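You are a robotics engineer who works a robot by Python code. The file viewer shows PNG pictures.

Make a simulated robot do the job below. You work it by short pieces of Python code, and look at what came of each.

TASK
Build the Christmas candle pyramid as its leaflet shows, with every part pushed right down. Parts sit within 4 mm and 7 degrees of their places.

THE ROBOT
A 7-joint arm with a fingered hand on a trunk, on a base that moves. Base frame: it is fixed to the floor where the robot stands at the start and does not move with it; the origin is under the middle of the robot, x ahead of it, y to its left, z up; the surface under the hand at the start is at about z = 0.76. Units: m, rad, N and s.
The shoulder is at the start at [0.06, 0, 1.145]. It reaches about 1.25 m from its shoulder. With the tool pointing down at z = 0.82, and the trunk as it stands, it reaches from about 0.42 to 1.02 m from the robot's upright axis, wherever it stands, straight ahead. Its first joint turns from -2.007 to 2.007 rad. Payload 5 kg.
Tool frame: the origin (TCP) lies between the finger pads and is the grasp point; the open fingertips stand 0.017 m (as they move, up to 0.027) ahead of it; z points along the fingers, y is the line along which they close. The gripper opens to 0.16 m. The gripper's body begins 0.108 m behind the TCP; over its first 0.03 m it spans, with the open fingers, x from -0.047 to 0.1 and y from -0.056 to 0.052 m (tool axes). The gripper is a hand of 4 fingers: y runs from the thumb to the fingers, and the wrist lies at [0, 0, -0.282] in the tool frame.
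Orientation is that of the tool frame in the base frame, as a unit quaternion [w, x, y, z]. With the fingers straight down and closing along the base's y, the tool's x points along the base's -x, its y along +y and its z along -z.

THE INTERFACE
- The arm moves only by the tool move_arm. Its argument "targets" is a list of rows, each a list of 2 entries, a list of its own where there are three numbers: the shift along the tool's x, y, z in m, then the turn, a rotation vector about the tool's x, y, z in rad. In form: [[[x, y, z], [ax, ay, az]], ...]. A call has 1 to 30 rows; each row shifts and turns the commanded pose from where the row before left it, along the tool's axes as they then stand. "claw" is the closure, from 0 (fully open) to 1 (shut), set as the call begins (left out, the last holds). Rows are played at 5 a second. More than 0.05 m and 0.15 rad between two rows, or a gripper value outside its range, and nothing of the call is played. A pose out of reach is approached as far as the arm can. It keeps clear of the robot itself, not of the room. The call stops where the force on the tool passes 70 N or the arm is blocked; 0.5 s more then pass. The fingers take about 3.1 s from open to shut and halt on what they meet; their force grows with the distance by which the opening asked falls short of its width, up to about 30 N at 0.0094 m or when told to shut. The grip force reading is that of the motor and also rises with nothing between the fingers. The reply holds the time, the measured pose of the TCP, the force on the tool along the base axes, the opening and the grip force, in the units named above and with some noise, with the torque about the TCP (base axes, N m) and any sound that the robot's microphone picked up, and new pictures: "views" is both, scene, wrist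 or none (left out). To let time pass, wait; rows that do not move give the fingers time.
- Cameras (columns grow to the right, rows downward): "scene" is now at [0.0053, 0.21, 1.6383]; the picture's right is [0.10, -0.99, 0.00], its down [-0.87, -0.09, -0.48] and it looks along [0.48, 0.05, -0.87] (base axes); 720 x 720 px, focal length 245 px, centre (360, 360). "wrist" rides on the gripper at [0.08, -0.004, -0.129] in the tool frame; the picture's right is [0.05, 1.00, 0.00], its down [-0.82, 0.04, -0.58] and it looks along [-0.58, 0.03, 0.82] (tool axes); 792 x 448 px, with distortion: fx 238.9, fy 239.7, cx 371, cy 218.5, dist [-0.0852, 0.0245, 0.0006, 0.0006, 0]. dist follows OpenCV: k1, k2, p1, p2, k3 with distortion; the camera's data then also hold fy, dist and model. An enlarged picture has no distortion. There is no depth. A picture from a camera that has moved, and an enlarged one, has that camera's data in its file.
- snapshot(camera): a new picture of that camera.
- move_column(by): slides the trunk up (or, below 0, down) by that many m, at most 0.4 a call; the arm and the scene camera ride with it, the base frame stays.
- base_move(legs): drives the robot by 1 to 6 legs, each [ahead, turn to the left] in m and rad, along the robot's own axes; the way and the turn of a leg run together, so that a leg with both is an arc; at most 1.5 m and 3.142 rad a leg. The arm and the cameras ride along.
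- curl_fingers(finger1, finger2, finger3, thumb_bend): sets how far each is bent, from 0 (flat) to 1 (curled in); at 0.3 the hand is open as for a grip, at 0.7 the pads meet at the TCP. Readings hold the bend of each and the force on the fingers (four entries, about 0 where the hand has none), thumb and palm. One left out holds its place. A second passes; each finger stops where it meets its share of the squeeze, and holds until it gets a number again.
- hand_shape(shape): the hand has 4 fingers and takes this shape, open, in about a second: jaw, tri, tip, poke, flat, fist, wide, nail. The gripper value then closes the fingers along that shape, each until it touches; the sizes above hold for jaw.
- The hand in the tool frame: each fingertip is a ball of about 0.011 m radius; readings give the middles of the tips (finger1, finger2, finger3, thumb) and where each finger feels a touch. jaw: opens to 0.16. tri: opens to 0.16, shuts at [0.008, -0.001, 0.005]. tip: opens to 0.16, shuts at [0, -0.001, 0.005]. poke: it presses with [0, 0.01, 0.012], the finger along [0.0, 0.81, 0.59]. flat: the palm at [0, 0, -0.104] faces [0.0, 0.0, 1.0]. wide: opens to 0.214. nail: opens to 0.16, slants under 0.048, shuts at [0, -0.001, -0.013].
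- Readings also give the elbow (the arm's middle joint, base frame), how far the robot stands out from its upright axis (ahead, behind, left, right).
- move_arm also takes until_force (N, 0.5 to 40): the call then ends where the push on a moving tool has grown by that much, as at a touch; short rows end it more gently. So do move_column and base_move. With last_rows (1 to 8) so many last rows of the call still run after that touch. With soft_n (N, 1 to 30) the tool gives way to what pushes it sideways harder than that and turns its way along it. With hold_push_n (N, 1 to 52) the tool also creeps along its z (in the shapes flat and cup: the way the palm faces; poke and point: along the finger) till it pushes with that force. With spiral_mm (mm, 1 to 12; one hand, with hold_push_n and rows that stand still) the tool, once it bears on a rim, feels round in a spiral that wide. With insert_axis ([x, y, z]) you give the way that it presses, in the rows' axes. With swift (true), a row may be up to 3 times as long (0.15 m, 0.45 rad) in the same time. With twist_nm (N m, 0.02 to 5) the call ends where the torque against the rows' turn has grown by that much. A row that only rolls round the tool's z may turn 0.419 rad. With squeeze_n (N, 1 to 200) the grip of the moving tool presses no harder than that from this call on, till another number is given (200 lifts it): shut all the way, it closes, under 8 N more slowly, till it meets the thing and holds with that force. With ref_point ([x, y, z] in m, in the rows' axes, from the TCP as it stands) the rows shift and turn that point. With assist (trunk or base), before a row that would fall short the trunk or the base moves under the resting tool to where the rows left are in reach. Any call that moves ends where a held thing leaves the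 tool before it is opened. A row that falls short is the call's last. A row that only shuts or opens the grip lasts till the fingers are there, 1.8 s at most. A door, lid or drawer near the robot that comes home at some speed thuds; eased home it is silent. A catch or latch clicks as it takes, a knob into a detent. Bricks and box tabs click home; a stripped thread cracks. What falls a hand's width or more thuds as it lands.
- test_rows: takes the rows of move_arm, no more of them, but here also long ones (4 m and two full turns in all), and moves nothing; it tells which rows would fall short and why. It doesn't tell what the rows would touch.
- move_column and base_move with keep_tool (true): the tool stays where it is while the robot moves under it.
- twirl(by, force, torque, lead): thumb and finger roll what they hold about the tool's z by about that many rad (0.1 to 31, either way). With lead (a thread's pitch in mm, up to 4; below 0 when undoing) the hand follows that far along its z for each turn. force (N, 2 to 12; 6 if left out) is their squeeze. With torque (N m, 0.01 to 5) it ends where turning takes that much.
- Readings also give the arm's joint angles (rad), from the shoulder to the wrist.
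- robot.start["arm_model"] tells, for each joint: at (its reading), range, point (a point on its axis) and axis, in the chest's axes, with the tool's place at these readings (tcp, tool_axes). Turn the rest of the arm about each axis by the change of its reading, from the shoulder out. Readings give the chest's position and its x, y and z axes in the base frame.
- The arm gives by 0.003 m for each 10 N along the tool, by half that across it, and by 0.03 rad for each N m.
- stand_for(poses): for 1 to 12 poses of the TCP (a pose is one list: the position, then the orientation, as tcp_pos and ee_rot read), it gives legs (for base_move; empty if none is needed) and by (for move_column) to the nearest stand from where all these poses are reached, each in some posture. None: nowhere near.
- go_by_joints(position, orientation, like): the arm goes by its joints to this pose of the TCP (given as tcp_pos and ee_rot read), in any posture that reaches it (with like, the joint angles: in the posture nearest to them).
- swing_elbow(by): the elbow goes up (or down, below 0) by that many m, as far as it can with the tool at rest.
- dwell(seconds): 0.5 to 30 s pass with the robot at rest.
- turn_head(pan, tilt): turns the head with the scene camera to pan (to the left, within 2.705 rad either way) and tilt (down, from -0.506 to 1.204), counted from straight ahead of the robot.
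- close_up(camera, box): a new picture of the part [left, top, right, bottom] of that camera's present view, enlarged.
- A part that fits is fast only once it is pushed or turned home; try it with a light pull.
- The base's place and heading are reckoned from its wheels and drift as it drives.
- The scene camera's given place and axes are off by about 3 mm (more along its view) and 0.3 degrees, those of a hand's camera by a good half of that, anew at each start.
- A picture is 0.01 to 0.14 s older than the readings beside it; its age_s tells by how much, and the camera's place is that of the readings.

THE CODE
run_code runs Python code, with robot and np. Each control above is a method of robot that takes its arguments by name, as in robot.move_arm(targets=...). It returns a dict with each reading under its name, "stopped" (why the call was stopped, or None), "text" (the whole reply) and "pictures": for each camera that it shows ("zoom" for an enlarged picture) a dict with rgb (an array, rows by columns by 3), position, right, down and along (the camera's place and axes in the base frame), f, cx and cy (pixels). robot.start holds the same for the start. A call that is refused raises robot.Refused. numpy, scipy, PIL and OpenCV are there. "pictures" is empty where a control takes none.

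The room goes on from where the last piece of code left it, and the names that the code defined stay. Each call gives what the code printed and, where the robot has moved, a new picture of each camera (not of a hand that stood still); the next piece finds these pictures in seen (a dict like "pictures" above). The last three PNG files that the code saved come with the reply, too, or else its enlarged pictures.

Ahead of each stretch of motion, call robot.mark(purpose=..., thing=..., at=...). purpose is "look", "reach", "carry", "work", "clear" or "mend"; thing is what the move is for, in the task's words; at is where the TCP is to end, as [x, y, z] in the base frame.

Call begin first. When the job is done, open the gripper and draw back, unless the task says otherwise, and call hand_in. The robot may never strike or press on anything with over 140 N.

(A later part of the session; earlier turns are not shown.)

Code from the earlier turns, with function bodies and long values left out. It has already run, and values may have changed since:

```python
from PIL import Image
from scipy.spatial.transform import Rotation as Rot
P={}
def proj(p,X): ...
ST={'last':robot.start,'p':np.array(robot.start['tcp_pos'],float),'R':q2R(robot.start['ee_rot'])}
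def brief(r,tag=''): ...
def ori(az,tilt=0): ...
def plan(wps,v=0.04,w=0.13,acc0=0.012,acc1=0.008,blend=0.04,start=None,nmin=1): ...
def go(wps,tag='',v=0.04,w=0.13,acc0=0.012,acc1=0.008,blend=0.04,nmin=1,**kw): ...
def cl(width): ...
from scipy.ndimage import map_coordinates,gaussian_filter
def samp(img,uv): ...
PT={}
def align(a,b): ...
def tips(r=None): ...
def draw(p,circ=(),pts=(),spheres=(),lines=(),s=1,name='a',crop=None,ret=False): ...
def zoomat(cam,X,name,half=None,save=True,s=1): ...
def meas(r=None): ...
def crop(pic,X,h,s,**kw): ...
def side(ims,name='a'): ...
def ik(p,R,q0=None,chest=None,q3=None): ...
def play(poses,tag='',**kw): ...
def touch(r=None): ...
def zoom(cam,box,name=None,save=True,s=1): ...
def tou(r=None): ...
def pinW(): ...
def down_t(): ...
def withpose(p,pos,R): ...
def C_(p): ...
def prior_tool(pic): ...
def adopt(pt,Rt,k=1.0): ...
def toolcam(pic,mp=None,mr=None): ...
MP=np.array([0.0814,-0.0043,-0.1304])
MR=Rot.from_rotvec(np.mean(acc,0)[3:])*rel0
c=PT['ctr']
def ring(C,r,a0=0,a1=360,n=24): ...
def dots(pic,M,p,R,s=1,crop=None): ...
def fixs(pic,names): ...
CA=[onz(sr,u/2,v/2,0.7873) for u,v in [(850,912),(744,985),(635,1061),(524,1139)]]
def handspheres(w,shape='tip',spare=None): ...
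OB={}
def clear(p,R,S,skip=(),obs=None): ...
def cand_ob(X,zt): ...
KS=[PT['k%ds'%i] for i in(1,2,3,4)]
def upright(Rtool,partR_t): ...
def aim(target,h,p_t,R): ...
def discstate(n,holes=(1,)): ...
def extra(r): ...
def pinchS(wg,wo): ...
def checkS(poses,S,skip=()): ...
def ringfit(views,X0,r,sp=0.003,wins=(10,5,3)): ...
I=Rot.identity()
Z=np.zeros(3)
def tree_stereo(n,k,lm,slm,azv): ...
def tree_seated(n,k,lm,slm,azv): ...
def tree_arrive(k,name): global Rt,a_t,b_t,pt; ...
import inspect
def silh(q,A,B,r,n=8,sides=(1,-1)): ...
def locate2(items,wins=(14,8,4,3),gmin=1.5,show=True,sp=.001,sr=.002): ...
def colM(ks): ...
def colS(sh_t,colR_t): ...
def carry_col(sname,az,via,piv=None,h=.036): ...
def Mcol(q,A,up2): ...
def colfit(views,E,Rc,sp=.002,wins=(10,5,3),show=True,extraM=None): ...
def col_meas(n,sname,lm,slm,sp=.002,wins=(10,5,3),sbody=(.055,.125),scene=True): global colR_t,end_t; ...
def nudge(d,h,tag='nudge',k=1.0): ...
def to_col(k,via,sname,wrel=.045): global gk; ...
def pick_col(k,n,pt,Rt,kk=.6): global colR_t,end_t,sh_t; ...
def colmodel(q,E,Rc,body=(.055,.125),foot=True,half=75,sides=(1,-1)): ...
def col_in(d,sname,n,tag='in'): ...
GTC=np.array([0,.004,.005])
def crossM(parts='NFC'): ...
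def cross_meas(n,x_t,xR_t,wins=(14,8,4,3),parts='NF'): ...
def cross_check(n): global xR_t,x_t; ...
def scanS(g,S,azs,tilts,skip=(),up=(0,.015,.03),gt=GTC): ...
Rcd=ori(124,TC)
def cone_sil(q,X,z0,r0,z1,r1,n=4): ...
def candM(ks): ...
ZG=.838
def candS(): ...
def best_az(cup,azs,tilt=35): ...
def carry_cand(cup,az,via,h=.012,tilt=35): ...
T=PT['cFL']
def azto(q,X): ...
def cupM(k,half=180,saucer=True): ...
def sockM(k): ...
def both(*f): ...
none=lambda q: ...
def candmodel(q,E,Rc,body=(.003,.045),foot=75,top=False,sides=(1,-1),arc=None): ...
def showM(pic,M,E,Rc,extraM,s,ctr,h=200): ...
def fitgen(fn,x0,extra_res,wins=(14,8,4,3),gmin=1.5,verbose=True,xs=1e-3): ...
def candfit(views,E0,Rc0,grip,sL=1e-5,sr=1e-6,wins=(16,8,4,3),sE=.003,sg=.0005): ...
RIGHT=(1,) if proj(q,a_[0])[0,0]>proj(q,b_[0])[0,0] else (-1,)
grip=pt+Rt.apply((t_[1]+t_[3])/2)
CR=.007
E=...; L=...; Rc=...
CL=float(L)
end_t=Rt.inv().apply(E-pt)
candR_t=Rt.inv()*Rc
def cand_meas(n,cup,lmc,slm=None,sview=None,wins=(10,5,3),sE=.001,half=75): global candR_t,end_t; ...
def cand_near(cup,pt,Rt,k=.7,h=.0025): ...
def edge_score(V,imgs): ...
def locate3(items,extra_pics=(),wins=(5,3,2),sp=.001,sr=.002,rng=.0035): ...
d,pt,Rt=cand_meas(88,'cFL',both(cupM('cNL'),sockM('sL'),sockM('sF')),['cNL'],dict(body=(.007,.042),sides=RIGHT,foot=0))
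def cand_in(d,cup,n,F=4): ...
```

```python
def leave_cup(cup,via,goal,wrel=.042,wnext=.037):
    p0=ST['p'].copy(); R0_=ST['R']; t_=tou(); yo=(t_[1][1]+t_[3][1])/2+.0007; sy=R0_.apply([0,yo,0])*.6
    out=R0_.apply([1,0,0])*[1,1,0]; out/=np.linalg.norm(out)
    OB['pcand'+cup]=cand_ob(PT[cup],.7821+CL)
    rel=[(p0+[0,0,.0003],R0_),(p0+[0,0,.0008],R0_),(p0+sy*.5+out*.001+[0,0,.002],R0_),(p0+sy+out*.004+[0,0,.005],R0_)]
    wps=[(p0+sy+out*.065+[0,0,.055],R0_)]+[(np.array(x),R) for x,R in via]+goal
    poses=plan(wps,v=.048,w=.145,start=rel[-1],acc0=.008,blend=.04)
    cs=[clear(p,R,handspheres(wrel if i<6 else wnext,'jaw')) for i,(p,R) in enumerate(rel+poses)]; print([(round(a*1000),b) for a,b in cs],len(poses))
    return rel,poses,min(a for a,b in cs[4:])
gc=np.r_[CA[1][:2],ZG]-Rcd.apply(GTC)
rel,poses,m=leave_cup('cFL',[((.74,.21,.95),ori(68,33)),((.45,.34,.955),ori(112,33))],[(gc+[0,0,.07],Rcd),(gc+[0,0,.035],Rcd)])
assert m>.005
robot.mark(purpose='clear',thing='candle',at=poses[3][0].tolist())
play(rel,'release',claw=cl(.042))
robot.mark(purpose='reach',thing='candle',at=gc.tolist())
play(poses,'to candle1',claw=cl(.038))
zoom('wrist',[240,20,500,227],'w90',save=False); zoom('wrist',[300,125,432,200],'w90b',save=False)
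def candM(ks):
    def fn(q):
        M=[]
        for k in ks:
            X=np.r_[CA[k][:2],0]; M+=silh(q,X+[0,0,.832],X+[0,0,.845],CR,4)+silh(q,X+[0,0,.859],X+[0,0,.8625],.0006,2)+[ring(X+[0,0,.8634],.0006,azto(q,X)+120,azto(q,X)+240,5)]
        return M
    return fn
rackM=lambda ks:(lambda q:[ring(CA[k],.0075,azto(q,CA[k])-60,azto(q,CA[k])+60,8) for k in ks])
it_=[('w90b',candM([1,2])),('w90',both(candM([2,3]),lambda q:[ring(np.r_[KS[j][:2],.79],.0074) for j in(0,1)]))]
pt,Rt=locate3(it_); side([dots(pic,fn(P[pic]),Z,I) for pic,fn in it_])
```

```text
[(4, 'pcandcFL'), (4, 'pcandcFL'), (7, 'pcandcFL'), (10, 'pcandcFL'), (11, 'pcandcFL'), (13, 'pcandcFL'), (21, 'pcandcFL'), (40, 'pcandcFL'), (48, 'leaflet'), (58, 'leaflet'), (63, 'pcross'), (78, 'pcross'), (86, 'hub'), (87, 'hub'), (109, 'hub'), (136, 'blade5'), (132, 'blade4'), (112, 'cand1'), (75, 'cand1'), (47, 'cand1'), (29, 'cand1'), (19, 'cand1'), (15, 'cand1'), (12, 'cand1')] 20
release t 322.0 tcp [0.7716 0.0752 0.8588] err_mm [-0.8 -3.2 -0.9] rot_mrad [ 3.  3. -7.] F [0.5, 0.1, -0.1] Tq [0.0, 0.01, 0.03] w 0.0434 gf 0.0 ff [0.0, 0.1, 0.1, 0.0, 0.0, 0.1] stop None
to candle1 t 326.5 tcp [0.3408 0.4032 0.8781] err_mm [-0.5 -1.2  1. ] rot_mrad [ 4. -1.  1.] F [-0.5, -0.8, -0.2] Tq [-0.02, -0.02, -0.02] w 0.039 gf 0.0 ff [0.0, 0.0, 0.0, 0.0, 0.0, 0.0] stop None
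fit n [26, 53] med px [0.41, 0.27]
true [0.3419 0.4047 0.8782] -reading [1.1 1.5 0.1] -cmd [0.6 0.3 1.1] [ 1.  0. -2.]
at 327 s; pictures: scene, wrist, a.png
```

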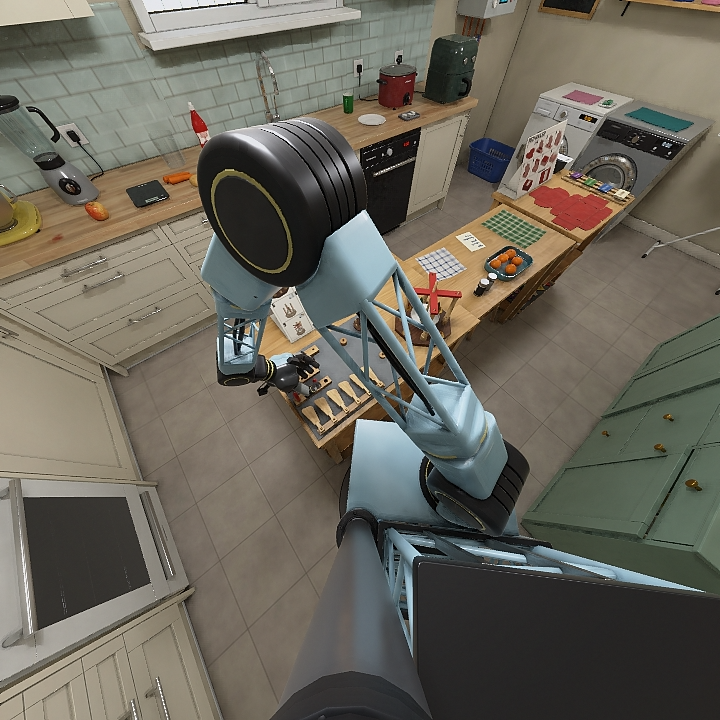

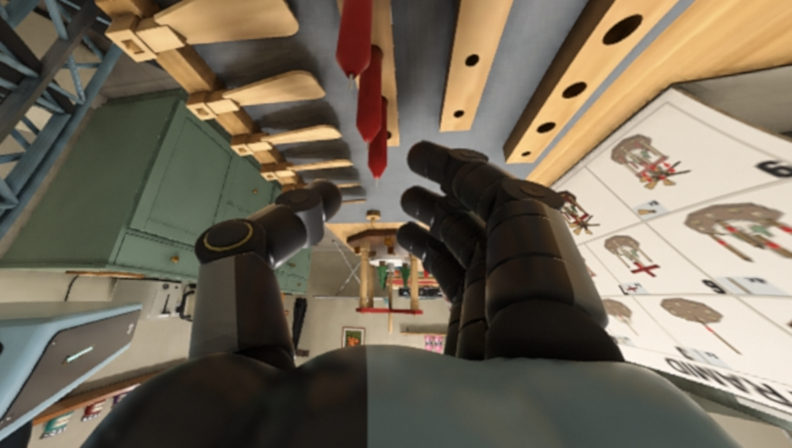

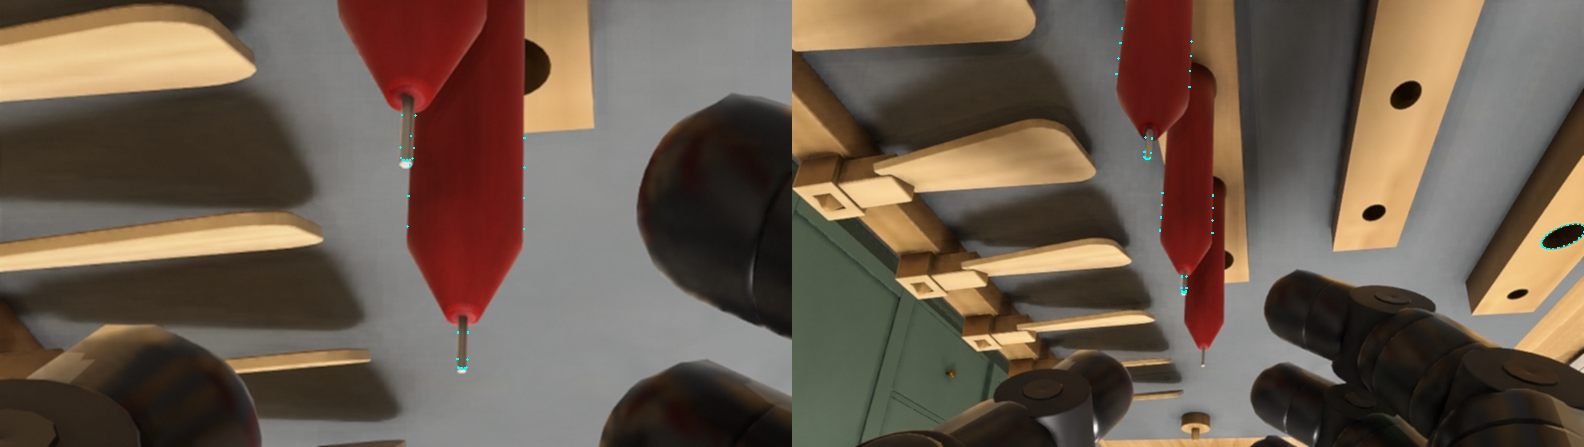

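```python
def pick_cand(k,n,pt,Rt,kk=.5):
    global candR_t,end_t
    adopt(pt,Rt,kk)
    go([(gc,Rcd)],'down',v=.013,acc0=.006,acc1=.004)
    brief(robot.curl_fingers(finger2=.75,thumb_bend=.75),'pinch'); print(touch(),tips())
    zoom('wrist',[240,20,500,227],'w%s'%n,save=False); zoom('wrist',[310,165,442,240],'w%sb'%n,save=False)
    pt,Rt=prior_tool('w%s'%n); pt=pt+[.0005,.001,-.0003]
    for s_ in('','b'): P['w%s%s'%(n,s_)]=withpose(P['w%s%s'%(n,s_)],pt+Rt.apply(MP),Rt*MR)
    t_=tou(); topc=pt+Rt.apply((t_[1]+t_[3])/2); foot=np.r_[CA[k][:2],.7772]; ax=(topc-foot)/np.linalg.norm(topc-foot)
    print('grip centre',np.round(1000*(topc-CA[k]),1),'lean',round(np.rad2deg(np.arccos(ax[2])),1))
    candR_t=Rt.inv()*align([0,0,1],ax); end_t=Rt.inv().apply(foot-ax*.01-pt); OB.pop('cand%d'%k,None)
    M=silh(P['w%s'%n],foot+ax*.012,topc,CR)+[ring(foot+ax*(CL-.01),.0006,n=6)]
    side([dots('w%s'%n,M,Z,I),dots('w%sb'%n,M,Z,I)])
pick_cand(1,91,pt,Rt)
az=best_az('cNL',range(130,171,3))
first,poses,m=carry_cand('cNL',az,[((.40,.36,.875),127),((.50,.23,.87),138)])
q=None
for p_,R_ in poses[::3]+poses[-1:]:
    q,e=ik(p_,R_,q); print(np.round(p_,3),np.round(q,2),round(e,4),round(np.linalg.norm(p_+R_.apply([0,0,-.282])-[.06,0,1.145]),3))
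```

```text
down t 328.2 tcp [0.3439 0.4032 0.8425] err_mm [ 2.6 -1.2  0.4] rot_mrad [ 3. -1. -2.] F [0.1, -0.2, -0.2] Tq [-0.02, -0.01, 0.02] w 0.039 gf 0.0 ff [0.0, 0.1, 0.1, 0.1, 0.0, 0.0] stop None
pinch t 329.4 tcp [0.3426 0.4038 0.8437] err_mm [ 1.3 -0.6  1.6] rot_mrad [ 4.  0. -5.] F [-0.3, -0.1, 1.8] Tq [0.0, 0.06, 0.0] w 0.0353 gf 10.7 ff [0.0, 10.6, 0.0, 0.0, 10.7, 0.0] stop None
 [-, [0.0009, 0.0132, 0.0048], -, [0.0004, -0.001, 0.0045]] (array([0.0003, 0.0209, 0.0053]), array([-0.0001, -0.0104,  0.0035]))
grip centre [ 2.8  2.7 50.8] lean 3.7
145:17pcolsN 142:17pcolsL 139:17pcolsL 136:16pcolsL 133:16pcolsL 130:16pcolsL 148:16pcolsN 151:13pcolsN
[(8, 'blade1'), (8, 'blade1'), (8, 'blade1'), (8, 'blade1'), (8, 'blade1'), (8, 'blade1'), (8, 'blade1'), (8, 'blade1'), (13, 'blade1'), (29, 'blade2'), (51, 'blade2'), (68, 'blade3'), (69, 'blade4'), (67, 'blade5'), (64, 'blade5'), (74, 'blade5'), (65, 'racks'), (66, 'racks'), (65, 'pcross'), (46, 'base'), (28, 'base'), (17, 'base'), (12, 'base'), (10, 'base')] 17
[0.339 0.401 0.87 ] [-1.02  0.67  0.26  2.1  -0.84  0.96  1.38] 0.0 0.555
[0.374 0.374 0.929] [-0.95  0.54  0.26  2.15 -0.83  0.98  1.25] 0.0 0.536
[0.456 0.277 0.947] [-0.71  0.43  0.26  2.3  -1.07  0.84  1.12] 0.0 0.471
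[0.536 0.173 0.933] [-0.41  0.42  0.26  2.4  -1.45  0.67  1.09] 0.0 0.43
[0.597 0.099 0.909] [-0.18  0.48  0.26  2.38 -1.75  0.59  1.12] 0.0 0.436
[0.626 0.07  0.888] [-0.1   0.54  0.26  2.35 -1.86  0.59  1.14] 0.0 0.453
[0.628 0.068 0.886] [-0.09  0.55  0.26  2.34 -1.87  0.59  1.15] 0.0 0.454
at 329 s; pictures: scene, wrist, a.png
```

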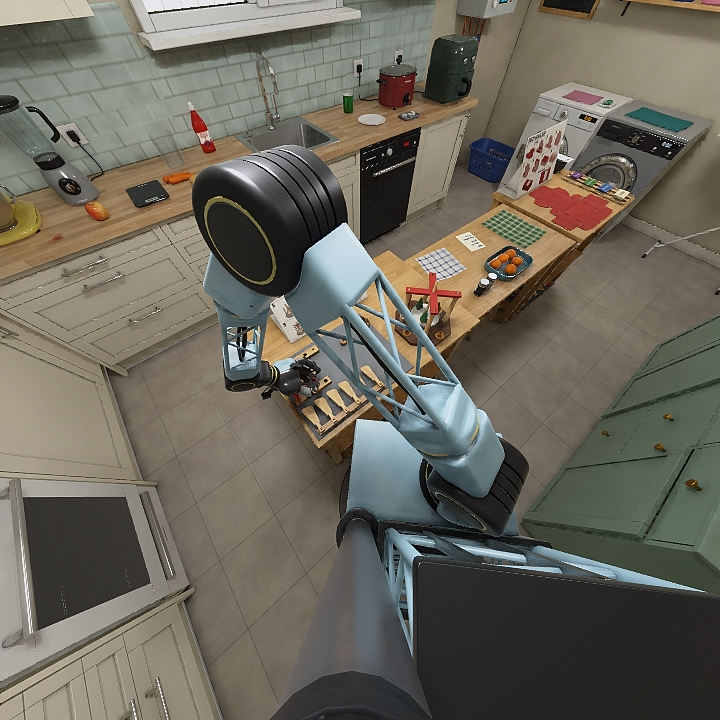

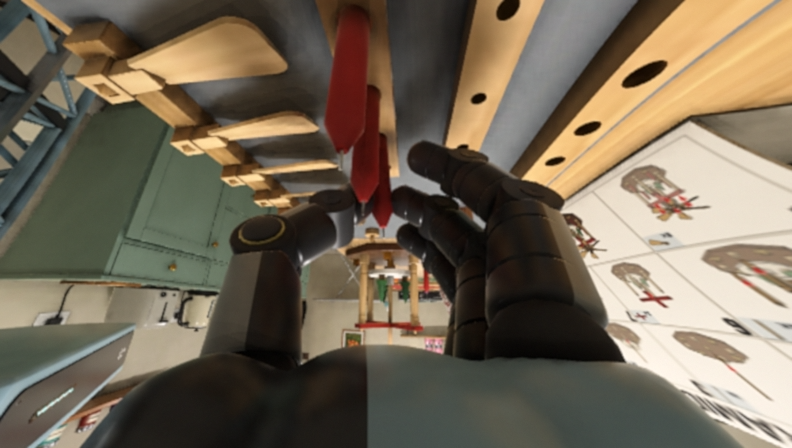

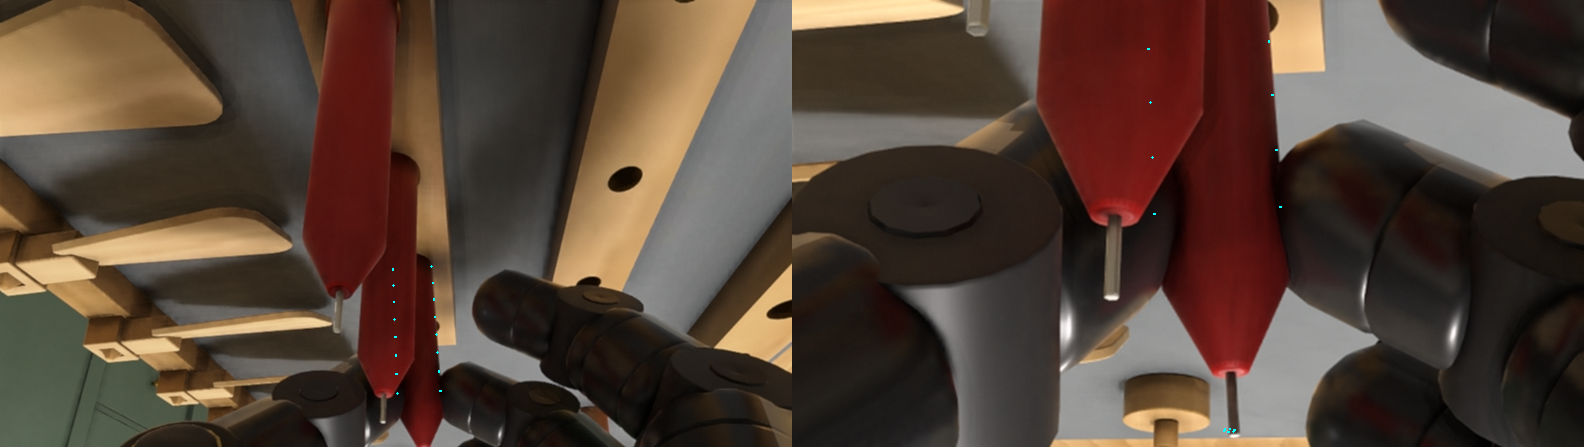

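```python
robot.mark(purpose='carry',thing='candle',at=(poses[-1][0]-[0,0,.029]).tolist())
r=play(first,'lift',until_force=4)
if not r['stopped'] and r['finger forces'][1]>7:
    r=play(poses,'carry'); print(touch(),r['joint angles'])
    LM=both(cupM('cNR'),sockM('sL'),sockM('sN'))
    d,pt,Rt=cand_meas(92,'cNL',LM,wins=(24,12,6,3),sE=.003,half=110)
```

```text
lift t 331.4 tcp [0.3405 0.4027 0.8646] err_mm [2.2 1.3 0.7] rot_mrad [ 2. -1. -2.] F [-0.5, 0.2, -0.4] Tq [-0.03, 0.04, -0.01] w 0.0351 gf 10.6 ff [0.0, 10.4, 0.0, 0.0, 10.3, 0.1] stop None
carry t 335.1 tcp [0.6284 0.0676 0.885 ] err_mm [ 0.7 -0.4 -1. ] rot_mrad [ 0. -3. -3.] F [0.4, 0.8, -0.2] Tq [0.04, 0.0, -0.01] w 0.0349 gf 10.1 ff [0.0, 10.3, 0.1, 0.0, 10.3, 0.1] stop None
 [-, [0.0, 0.0141, 0.0047], -, [-0.0001, 0.0002, 0.0048]] [-0.412, 0.536, -0.096, 2.342, -1.913, 0.421, 1.264]
fit n [53, 107] med px [0.29, 0.24]
true [0.6279 0.0677 0.8843] -reading [-0.5  0.1 -0.7] -cmd [ 0.2 -0.3 -1.7] [-1. -1. -6.]
fit n [29, 24] med px [0.29, 0.27]
L 0.0961 r 0.007 grip off axis [-0.6 -0.1 71.5]
end vs model [ 1.  -0.7 -0.1] END-CUP [ 1.3 -1.2 10.2] up [0.0078 0.0193 0.9998]
at 335 s; pictures: scene, wrist, a.png
```

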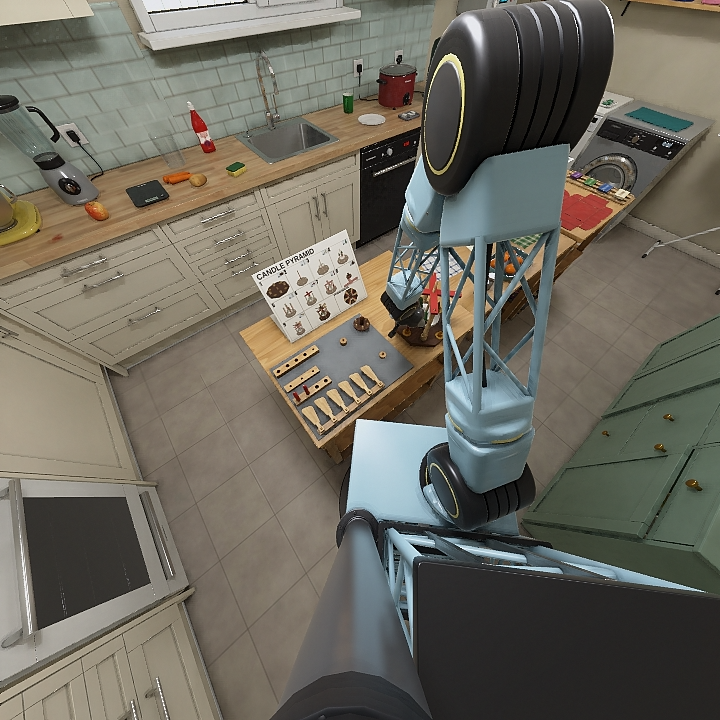

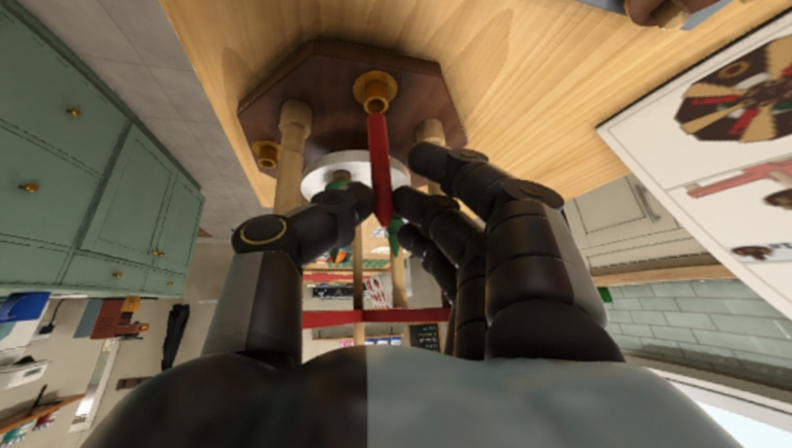

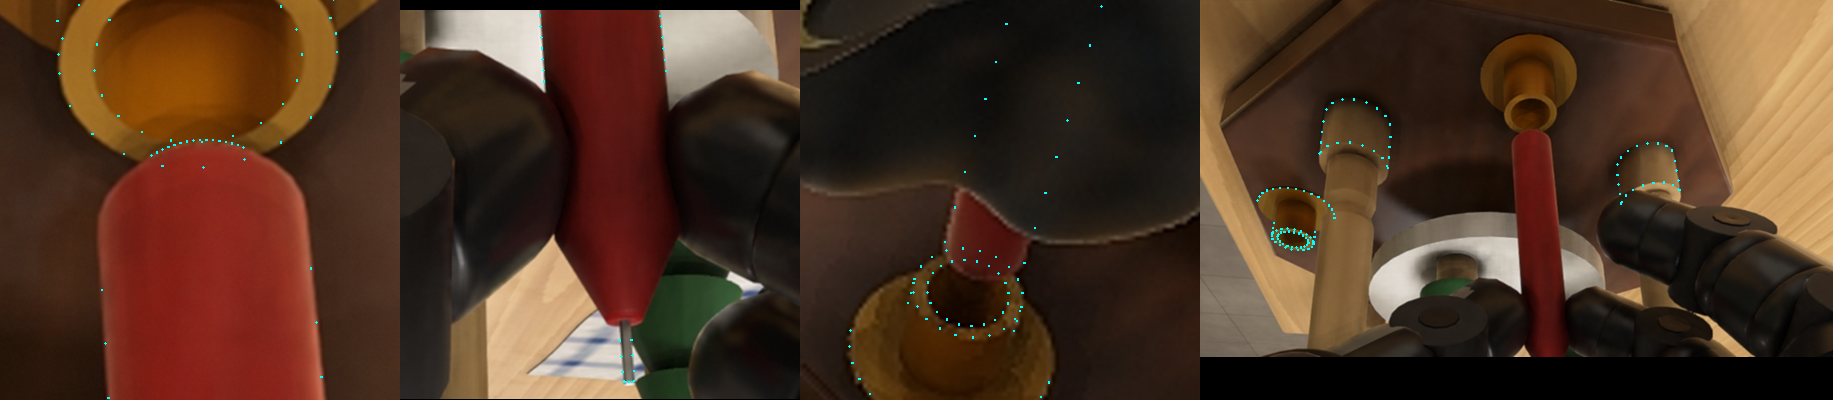

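```python
cand_near('cNL',pt,Rt)
d,pt,Rt=cand_meas(93,'cNL',LM)
Image.open('a.png').save('b.png')
if np.linalg.norm(d[:2])<.003 and .0008<d[2]<.005: cand_in(d,'cNL',94)
```

```text
near t 336.2 tcp [0.6251 0.0663 0.8774] err_mm [-0.9 -1.1  1. ] rot_mrad [-1.  1. -2.] F [-0.3, 0.2, -0.1] Tq [-0.02, 0.0, 0.0] w 0.0349 gf 10.3 ff [0.0, 10.2, 0.0, 0.1, 10.3, 0.0] stop None
fit n [51, 104] med px [0.48, 0.23]
true [0.6255 0.067  0.8756] -reading [ 0.4  0.7 -1.8] -cmd [-0.5 -0.4 -0.8] [-1.  0. -3.]
fit n [33, 24] med px [0.29, 0.42]
L 0.0961 r 0.00701 grip off axis [-0.5 -0.2 71.4]
end vs model [-0.1 -0.  -0. ] END-CUP [-0.5 -0.5  1.7] up [0.0014 0.0011 1.    ]
in t 338.1 tcp [0.6262 0.0664 0.8731] err_mm [-0.4 -1.5  0. ] rot_mrad [-1.  1. -2.] F [0.0, 0.2, -0.1] Tq [-0.02, 0.02, 0.05] w 0.0346 gf 10.6 ff [0.0, 10.6, 0.0, 0.0, 10.6, 0.1] stop stopped in row 7: the force on the tool changed by as much as was asked; the commanded pose now lies on the row's line, as far along as the tool got
depth 1.7  [-, [-0.0003, 0.014, 0.0058], -, [0.0003, 0.0, 0.0037]] []
at 338 s; pictures: scene, wrist, b.png, a.png
```

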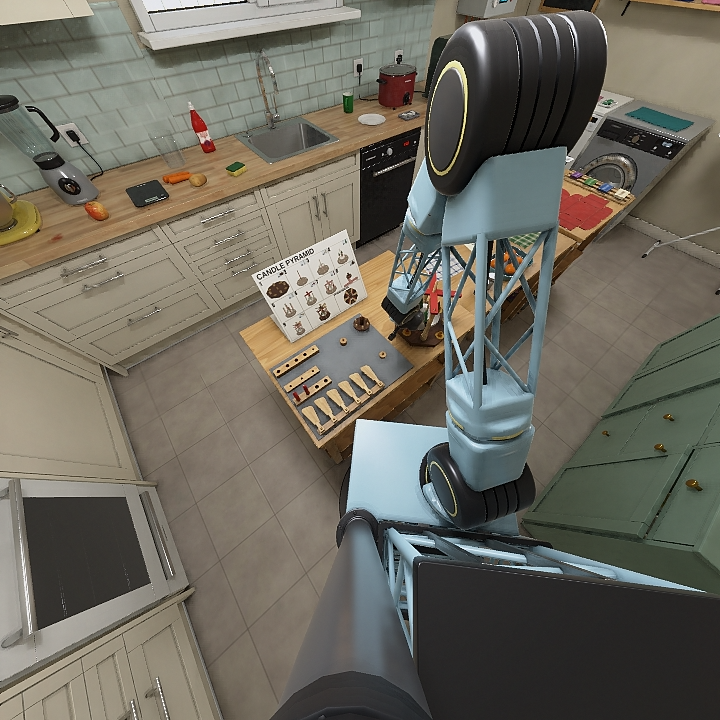

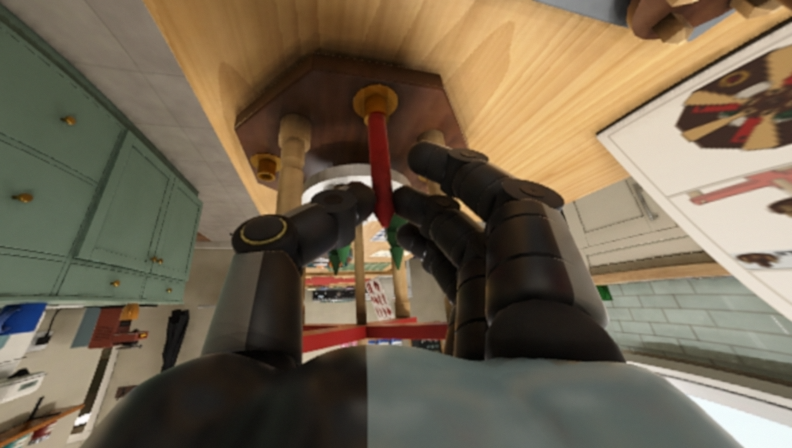

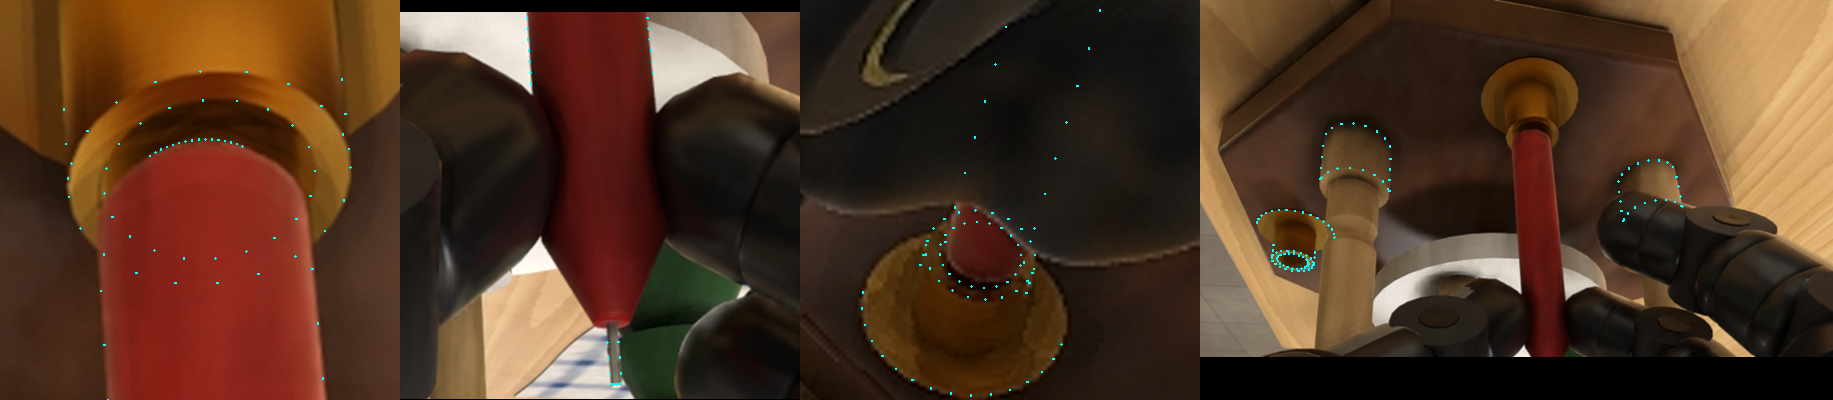

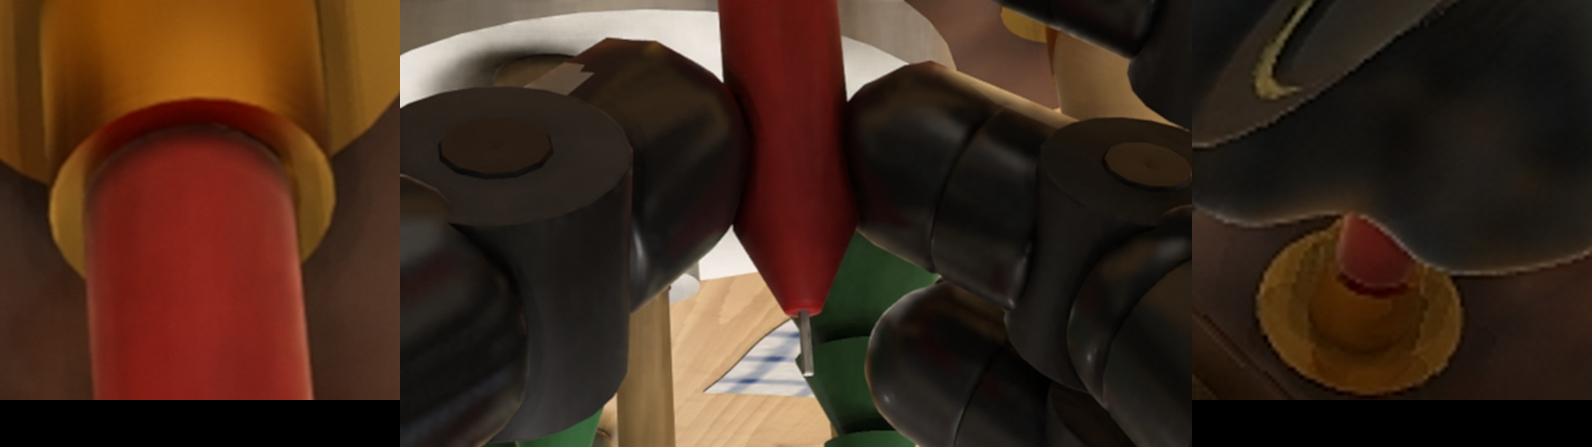

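```python
def cand_state(n,cup,lmc):
    T=PT[cup]; zoomat('wrist',T+[0,0,.012],'w%sb'%n,save=False); zoom('wrist',[230,60,510,218],'w%sc'%n,save=False); zoom('wrist',[318,175,450,250],'w%sd'%n,save=False)
    def rim(q):
        a=azto(q,T); return [ring(T,.0095,a-100,a+100,20),ring(T-[0,0,.017],.018,a-85,a+85,16)]+silh(q,T-[0,0,.007],T-[0,0,.001],.0095,3)
    pt,Rt=locate3([('w%sb'%n,rim),('w%sc'%n,lmc)],['w%sd'%n])
    t_=tou(); grip=pt+Rt.apply((t_[1]+t_[3])/2); E0=pt+Rt.apply(end_t); h=max(.007,T[2]-E0[2]+.008)
    E,Rc,L,r_,V=candfit([('w%sb'%n,dict(foot=0,body=(h,h+.03))),('w%sd'%n,dict(body=(.047,.060),foot=0,top=True))],E0,Rt*candR_t,grip,sL=.0001,sr=.00003,wins=(10,5,3),sE=.001)
    print('model END-CUP',np.round(1000*(E0-T),1),'fit',np.round(1000*(E-T),1),'up',np.round(Rc.apply([0,0,1]),4))
    side([dots('w%sb'%n,V[0][1]+rim(P['w%sb'%n])+[ring(T,.0071,n=30),ring(E+Rc.apply([0,0,.006]),CR)],Z,I,s=4,crop=(T,400)),dots('w%sd'%n,V[1][1],Z,I,s=1)]); return E-T,pt,Rt
d2,pt,Rt=cand_state(95,'cNL',LM)
```

```text
fit n [32, 102] med px [0.22, 0.25]
true [0.6256 0.0674 0.8716] -reading [-0.6  1.  -1.5] -cmd [-1.  -0.5 -1.5] [-2. -0. -2.]
fit n [20, 23] med px [0.24, 0.25]
L 0.0962 r 0.00699 grip off axis [-0.7 -0.4 71.3]
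model END-CUP [-0.5 -0.1 -2.4] fit [-1.5  0.4 -2.2] up [ 0.0152 -0.0037  0.9999]
at 338 s; pictures: a.png
```

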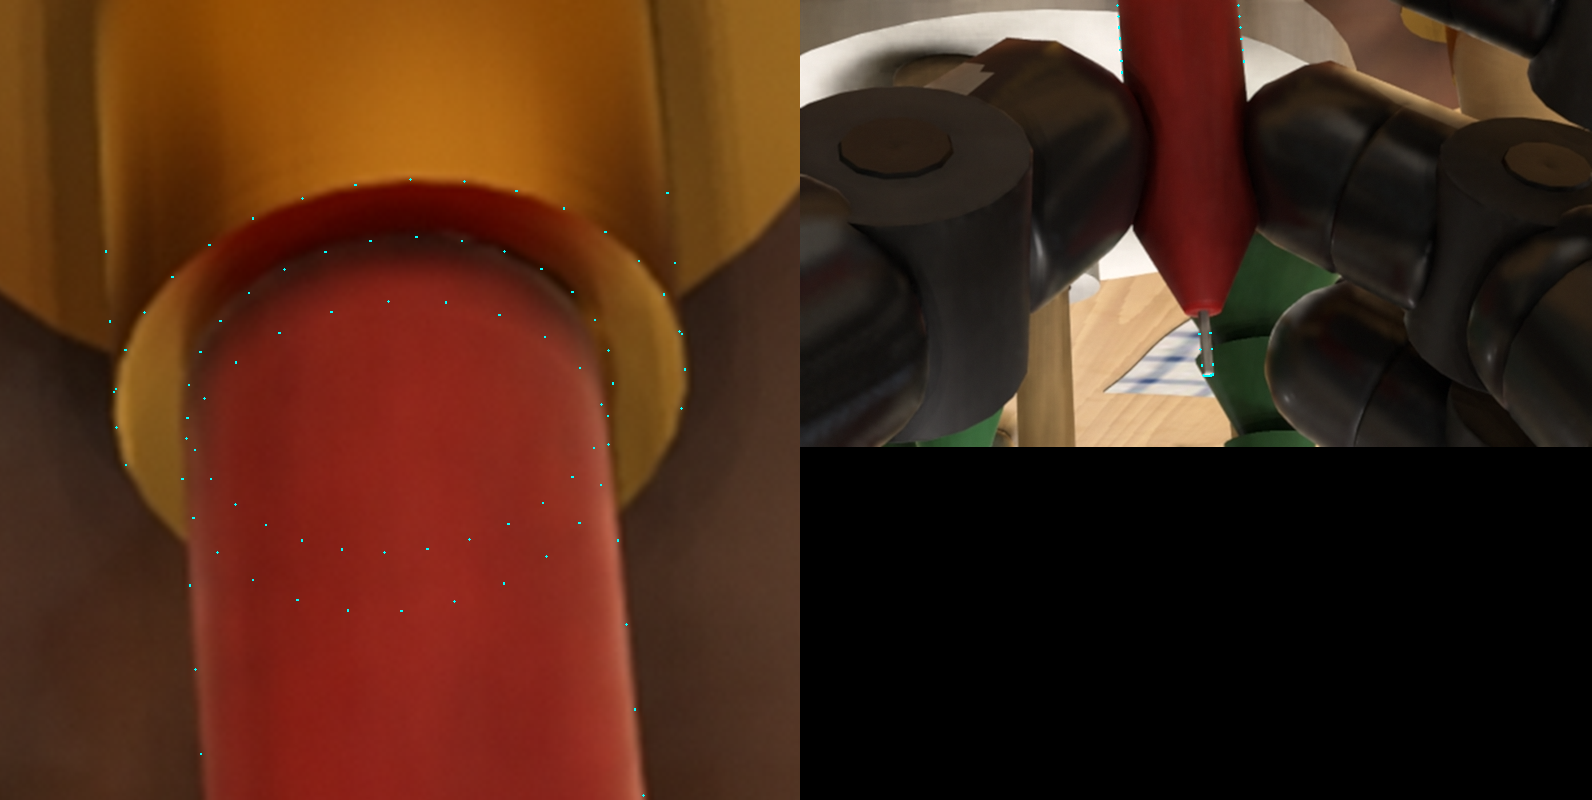

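```python
T=PT['cNL']
def enh(pic,X,h=130,s=3):
    q=P[pic];u,v=proj(q,X); a=gaussian_filter(q['rgb'].astype(float),(1.5,1.5,0))[int(v-h*.6):int(v+h*.9),int(u-h*.7):int(u+h*.7)]
    r_=a[...,0]; lo,hi=np.percentile(r_[int(h*.7):,int(h*.45):int(h*.95)],[1,99]); g=np.clip((r_-lo+4)/(hi-lo+8),0,1)*255
    return Image.fromarray(g.astype(np.uint8)).convert('RGB').resize((g.shape[1]*s,g.shape[0]*s),Image.BICUBIC)
side([enh('w92b',T+[0,0,.008]),enh('w93b',T),enh('w95b',T)])
for pic,E_ in(('w92b',T+[.0013,-.0012,.0102]),('w93b',T+[-.0005,-.0005,.0017]),('w95b',T+[-.0005,-.0001,-.0024])):
    q=P[pic];a=azto(q,T); img=gaussian_filter(q['rgb'].astype(float),(1,1,0)); zs=np.arange(-.002,.012,.0002)
    pr=np.array([samp(img,proj(q,ring(E_+[0,0,z],CR,a-35,a+35,40)[0]))[:,0].mean() for z in zs]); print(pic,dict(zip(np.round(zs*1000,1)[::2].tolist(),np.round(pr[::2]).tolist())))
```

```text
w92b {-2.0: 136.0, -1.6: 135.0, -1.2: 128.0, -0.8: 122.0, -0.4: 117.0, 0.0: 113.0, 0.4: 111.0, 0.8: 108.0, 1.2: 103.0, 1.6: 104.0, 2.0: 124.0, 2.4: 138.0, 2.8: 140.0, 3.2: 140.0, 3.6: 139.0, 4.0: 139.0, 4.4: 138.0, 4.8: 137.0, 5.2: 135.0, 5.6: 133.0, 6.0: 133.0, 6.4: 133.0, 6.8: 133.0, 7.2: 133.0, 7.6: 134.0, 8.0: 133.0, 8.4: 133.0, 8.8: 133.0, 9.2: 133.0, 9.6: 133.0, 10.0: 133.0, 10.4: 133.0, 10.8: 134.0, 11.2: 134.0, 11.6: 134.0}
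w93b {-2.0: 99.0, -1.6: 80.0, -1.2: 60.0, -0.8: 50.0, -0.4: 48.0, 0.0: 50.0, 0.4: 54.0, 0.8: 55.0, 1.2: 58.0, 1.6: 80.0, 2.0: 120.0, 2.4: 139.0, 2.8: 141.0, 3.2: 142.0, 3.6: 143.0, 4.0: 143.0, 4.4: 143.0, 4.8: 143.0, 5.2: 140.0, 5.6: 137.0, 6.0: 137.0, 6.4: 137.0, 6.8: 138.0, 7.2: 138.0, 7.6: 137.0, 8.0: 137.0, 8.4: 137.0, 8.8: 137.0, 9.2: 137.0, 9.6: 138.0, 10.0: 138.0, 10.4: 139.0, 10.8: 139.0, 11.2: 139.0, 11.6: 139.0}
w95b {-2.0: 167.0, -1.6: 168.0, -1.2: 168.0, -0.8: 169.0, -0.4: 168.0, 0.0: 156.0, 0.4: 116.0, 0.8: 91.0, 1.2: 82.0, 1.6: 73.0, 2.0: 64.0, 2.4: 55.0, 2.8: 56.0, 3.2: 65.0, 3.6: 79.0, 4.0: 96.0, 4.4: 109.0, 4.8: 119.0, 5.2: 126.0, 5.6: 129.0, 6.0: 130.0, 6.4: 131.0, 6.8: 131.0, 7.2: 131.0, 7.6: 132.0, 8.0: 133.0, 8.4: 134.0, 8.8: 135.0, 9.2: 135.0, 9.6: 135.0, 10.0: 136.0, 10.4: 136.0, 10.8: 136.0, 11.2: 137.0, 11.6: 137.0}
at 338 s; pictures: a.png
```

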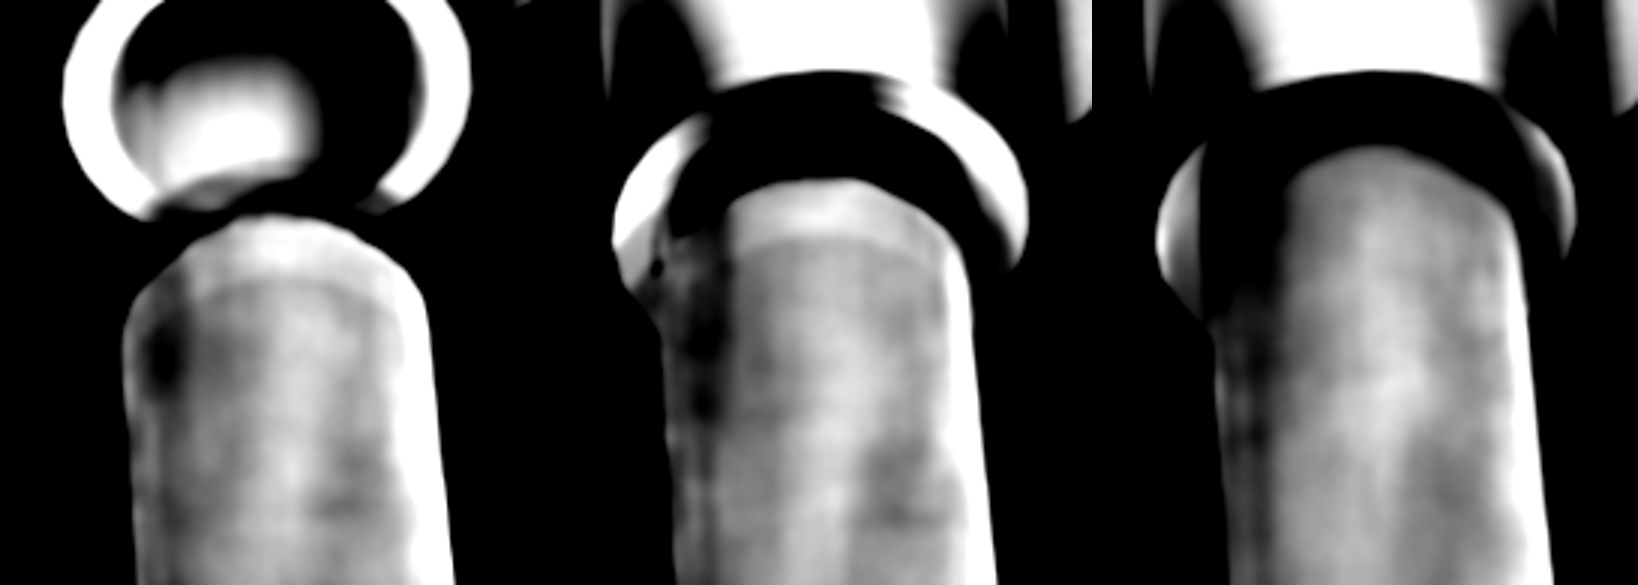

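```python
def redw(pic,zs):
    q=toolcam(pic); a=q['rgb'].astype(float); out=[]
    for z in zs:
        X=end_t+candR_t.apply([0,0,z]); u,v=proj(q,X); ss=np.arange(-75,75,.1); pr=np.mean([samp(a,np.c_[u+ss+.07*k,np.full(len(ss),v+k)]) for k in range(-6,7)],0)
        g=np.linalg.norm(np.gradient(gaussian_filter(pr,(6,0)),axis=0),axis=1); w0=CR*q['f']/((X-q['position'])@q['along'])
        l=ss[np.argmax(g*(np.abs(ss+w0)<9))]; r_=ss[np.argmax(g*(np.abs(ss-w0)<9))]; out.append((round((r_-l)/2/w0,4),round((r_+l)/2,1)))
    return out
for pic in('w92b','w93b','w95b'): print(pic,redw(pic,[.012,.018,.024,.03]))
for pic in('w92d','w93d','w95d'):
    q=toolcam(pic);u,v=proj(q,end_t+candR_t.apply([0,0,CL])); print(pic,np.round([u,v],1))
side([Image.fromarray(P[p]['rgb'][280:400,360:460]).resize((400,480),Image.BICUBIC) for p in('w92d','w93d','w95d')],'b')
zoomat('scene',c+[0,0,0.05],'s95',save=False)
side([crop(p,T,250,9,circ=[(T,.0071)]) for p in('s92','s93','s95')])
```

```text
w92b [(np.float64(1.0137), np.float64(0.4)), (np.float64(1.014), np.float64(0.3)), (np.float64(1.0149), np.float64(0.3)), (np.float64(1.0165), np.float64(0.3))]
w93b [(np.float64(1.0124), np.float64(0.3)), (np.float64(1.0135), np.float64(0.2)), (np.float64(1.0144), np.float64(0.2)), (np.float64(1.0149), np.float64(0.2))]
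w95b [(np.float64(1.0116), np.float64(0.4)), (np.float64(1.01), np.float64(0.6)), (np.float64(1.0117), np.float64(0.5)), (np.float64(1.0131), np.float64(0.7))]
w92d [406.6 372.1]
w93d [406.6 372.1]
w95d [406.6 372.1]
at 338 s; pictures: b.png, a.png
```

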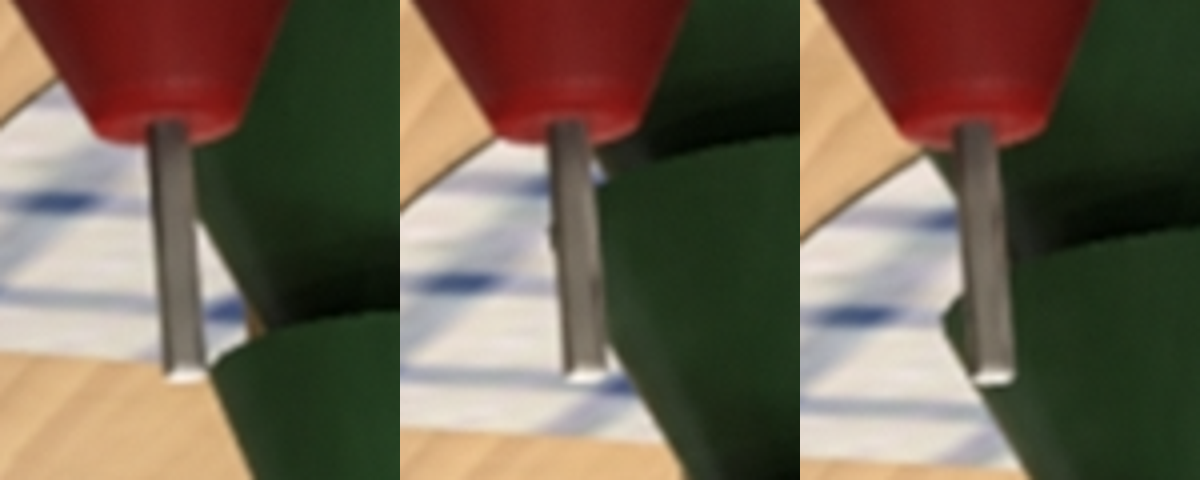

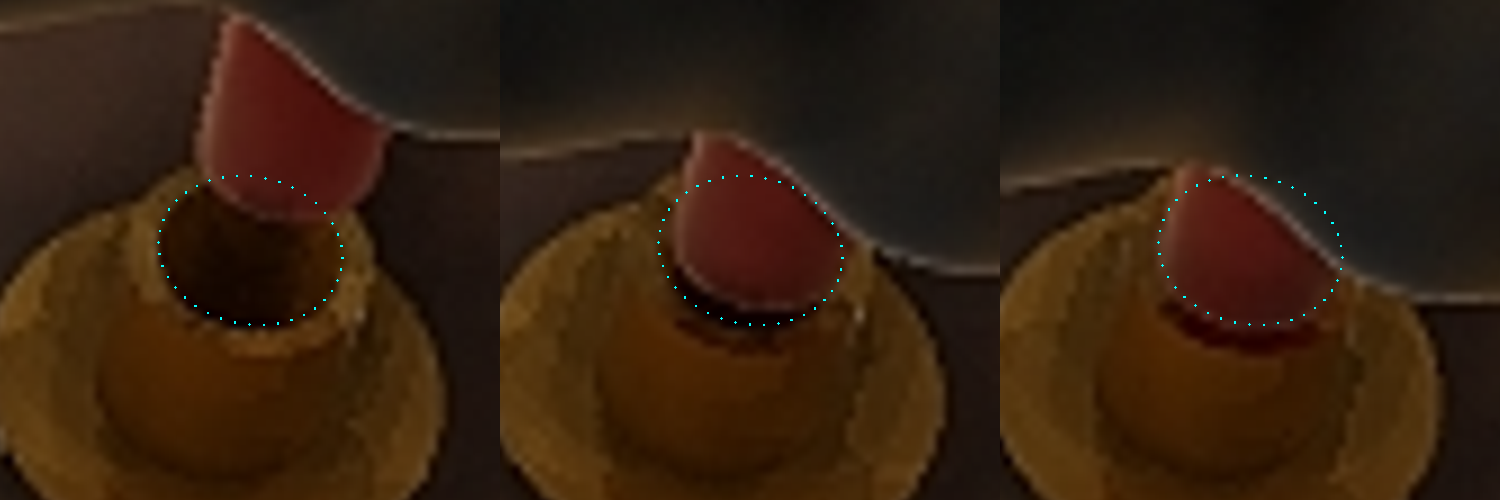

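```python
robot.mark(purpose='work',thing='candle',at=(ST['p']-[0,0,.015]).tolist())
z0=meas()[0].copy()
r=robot.move_arm(targets=[[[0,0,0],[0,0,0]]],hold_push_n=6,spiral_mm=1.5,insert_axis=down_t())
ST['p']=ST['p']+(np.array(r['tcp_pos'])-z0); brief(r,'spiral'); print(np.round(1000*(np.array(r['tcp_pos'])-z0),1),touch(),extra(r))
d2,pt,Rt=cand_state(96,'cNL',LM)
```

```text
spiral t 357.1 tcp [0.6281 0.0671 0.855 ] err_mm [-0.4 -1.5  0. ] rot_mrad [-1.  1. -2.] F [0.1, -0.6, 1.3] Tq [0.04, 0.01, -0.01] w 0.0344 gf 10.9 ff [0.0, 10.8, 0.0, 0.1, 10.8, 0.0] stop None
[  1.9   0.7 -18.1]  [-, [-0.0003, 0.0145, 0.005], -, [-0.0002, 0.0004, 0.0042]] ['the tool went since the first touch: [0.0012, 0.0005, 0.0001]']
fit n [29, 95] med px [0.25, 0.22]
true [0.6269 0.0675 0.8539] -reading [-1.2  0.4 -1.1] -cmd [-1.6 -1.1 -1.1] [-3. -0.  3.]
fit n [20, 24] med px [0.02, 0.26]
L 0.0962 r 0.00702 grip off axis [-0.2 -0.5 70.9]
model END-CUP [  0.8  -0.1 -20. ] fit [  0.1   0.2 -19.2] up [0.0093 0.0066 0.9999]
at 357 s; pictures: scene, wrist, a.png
```

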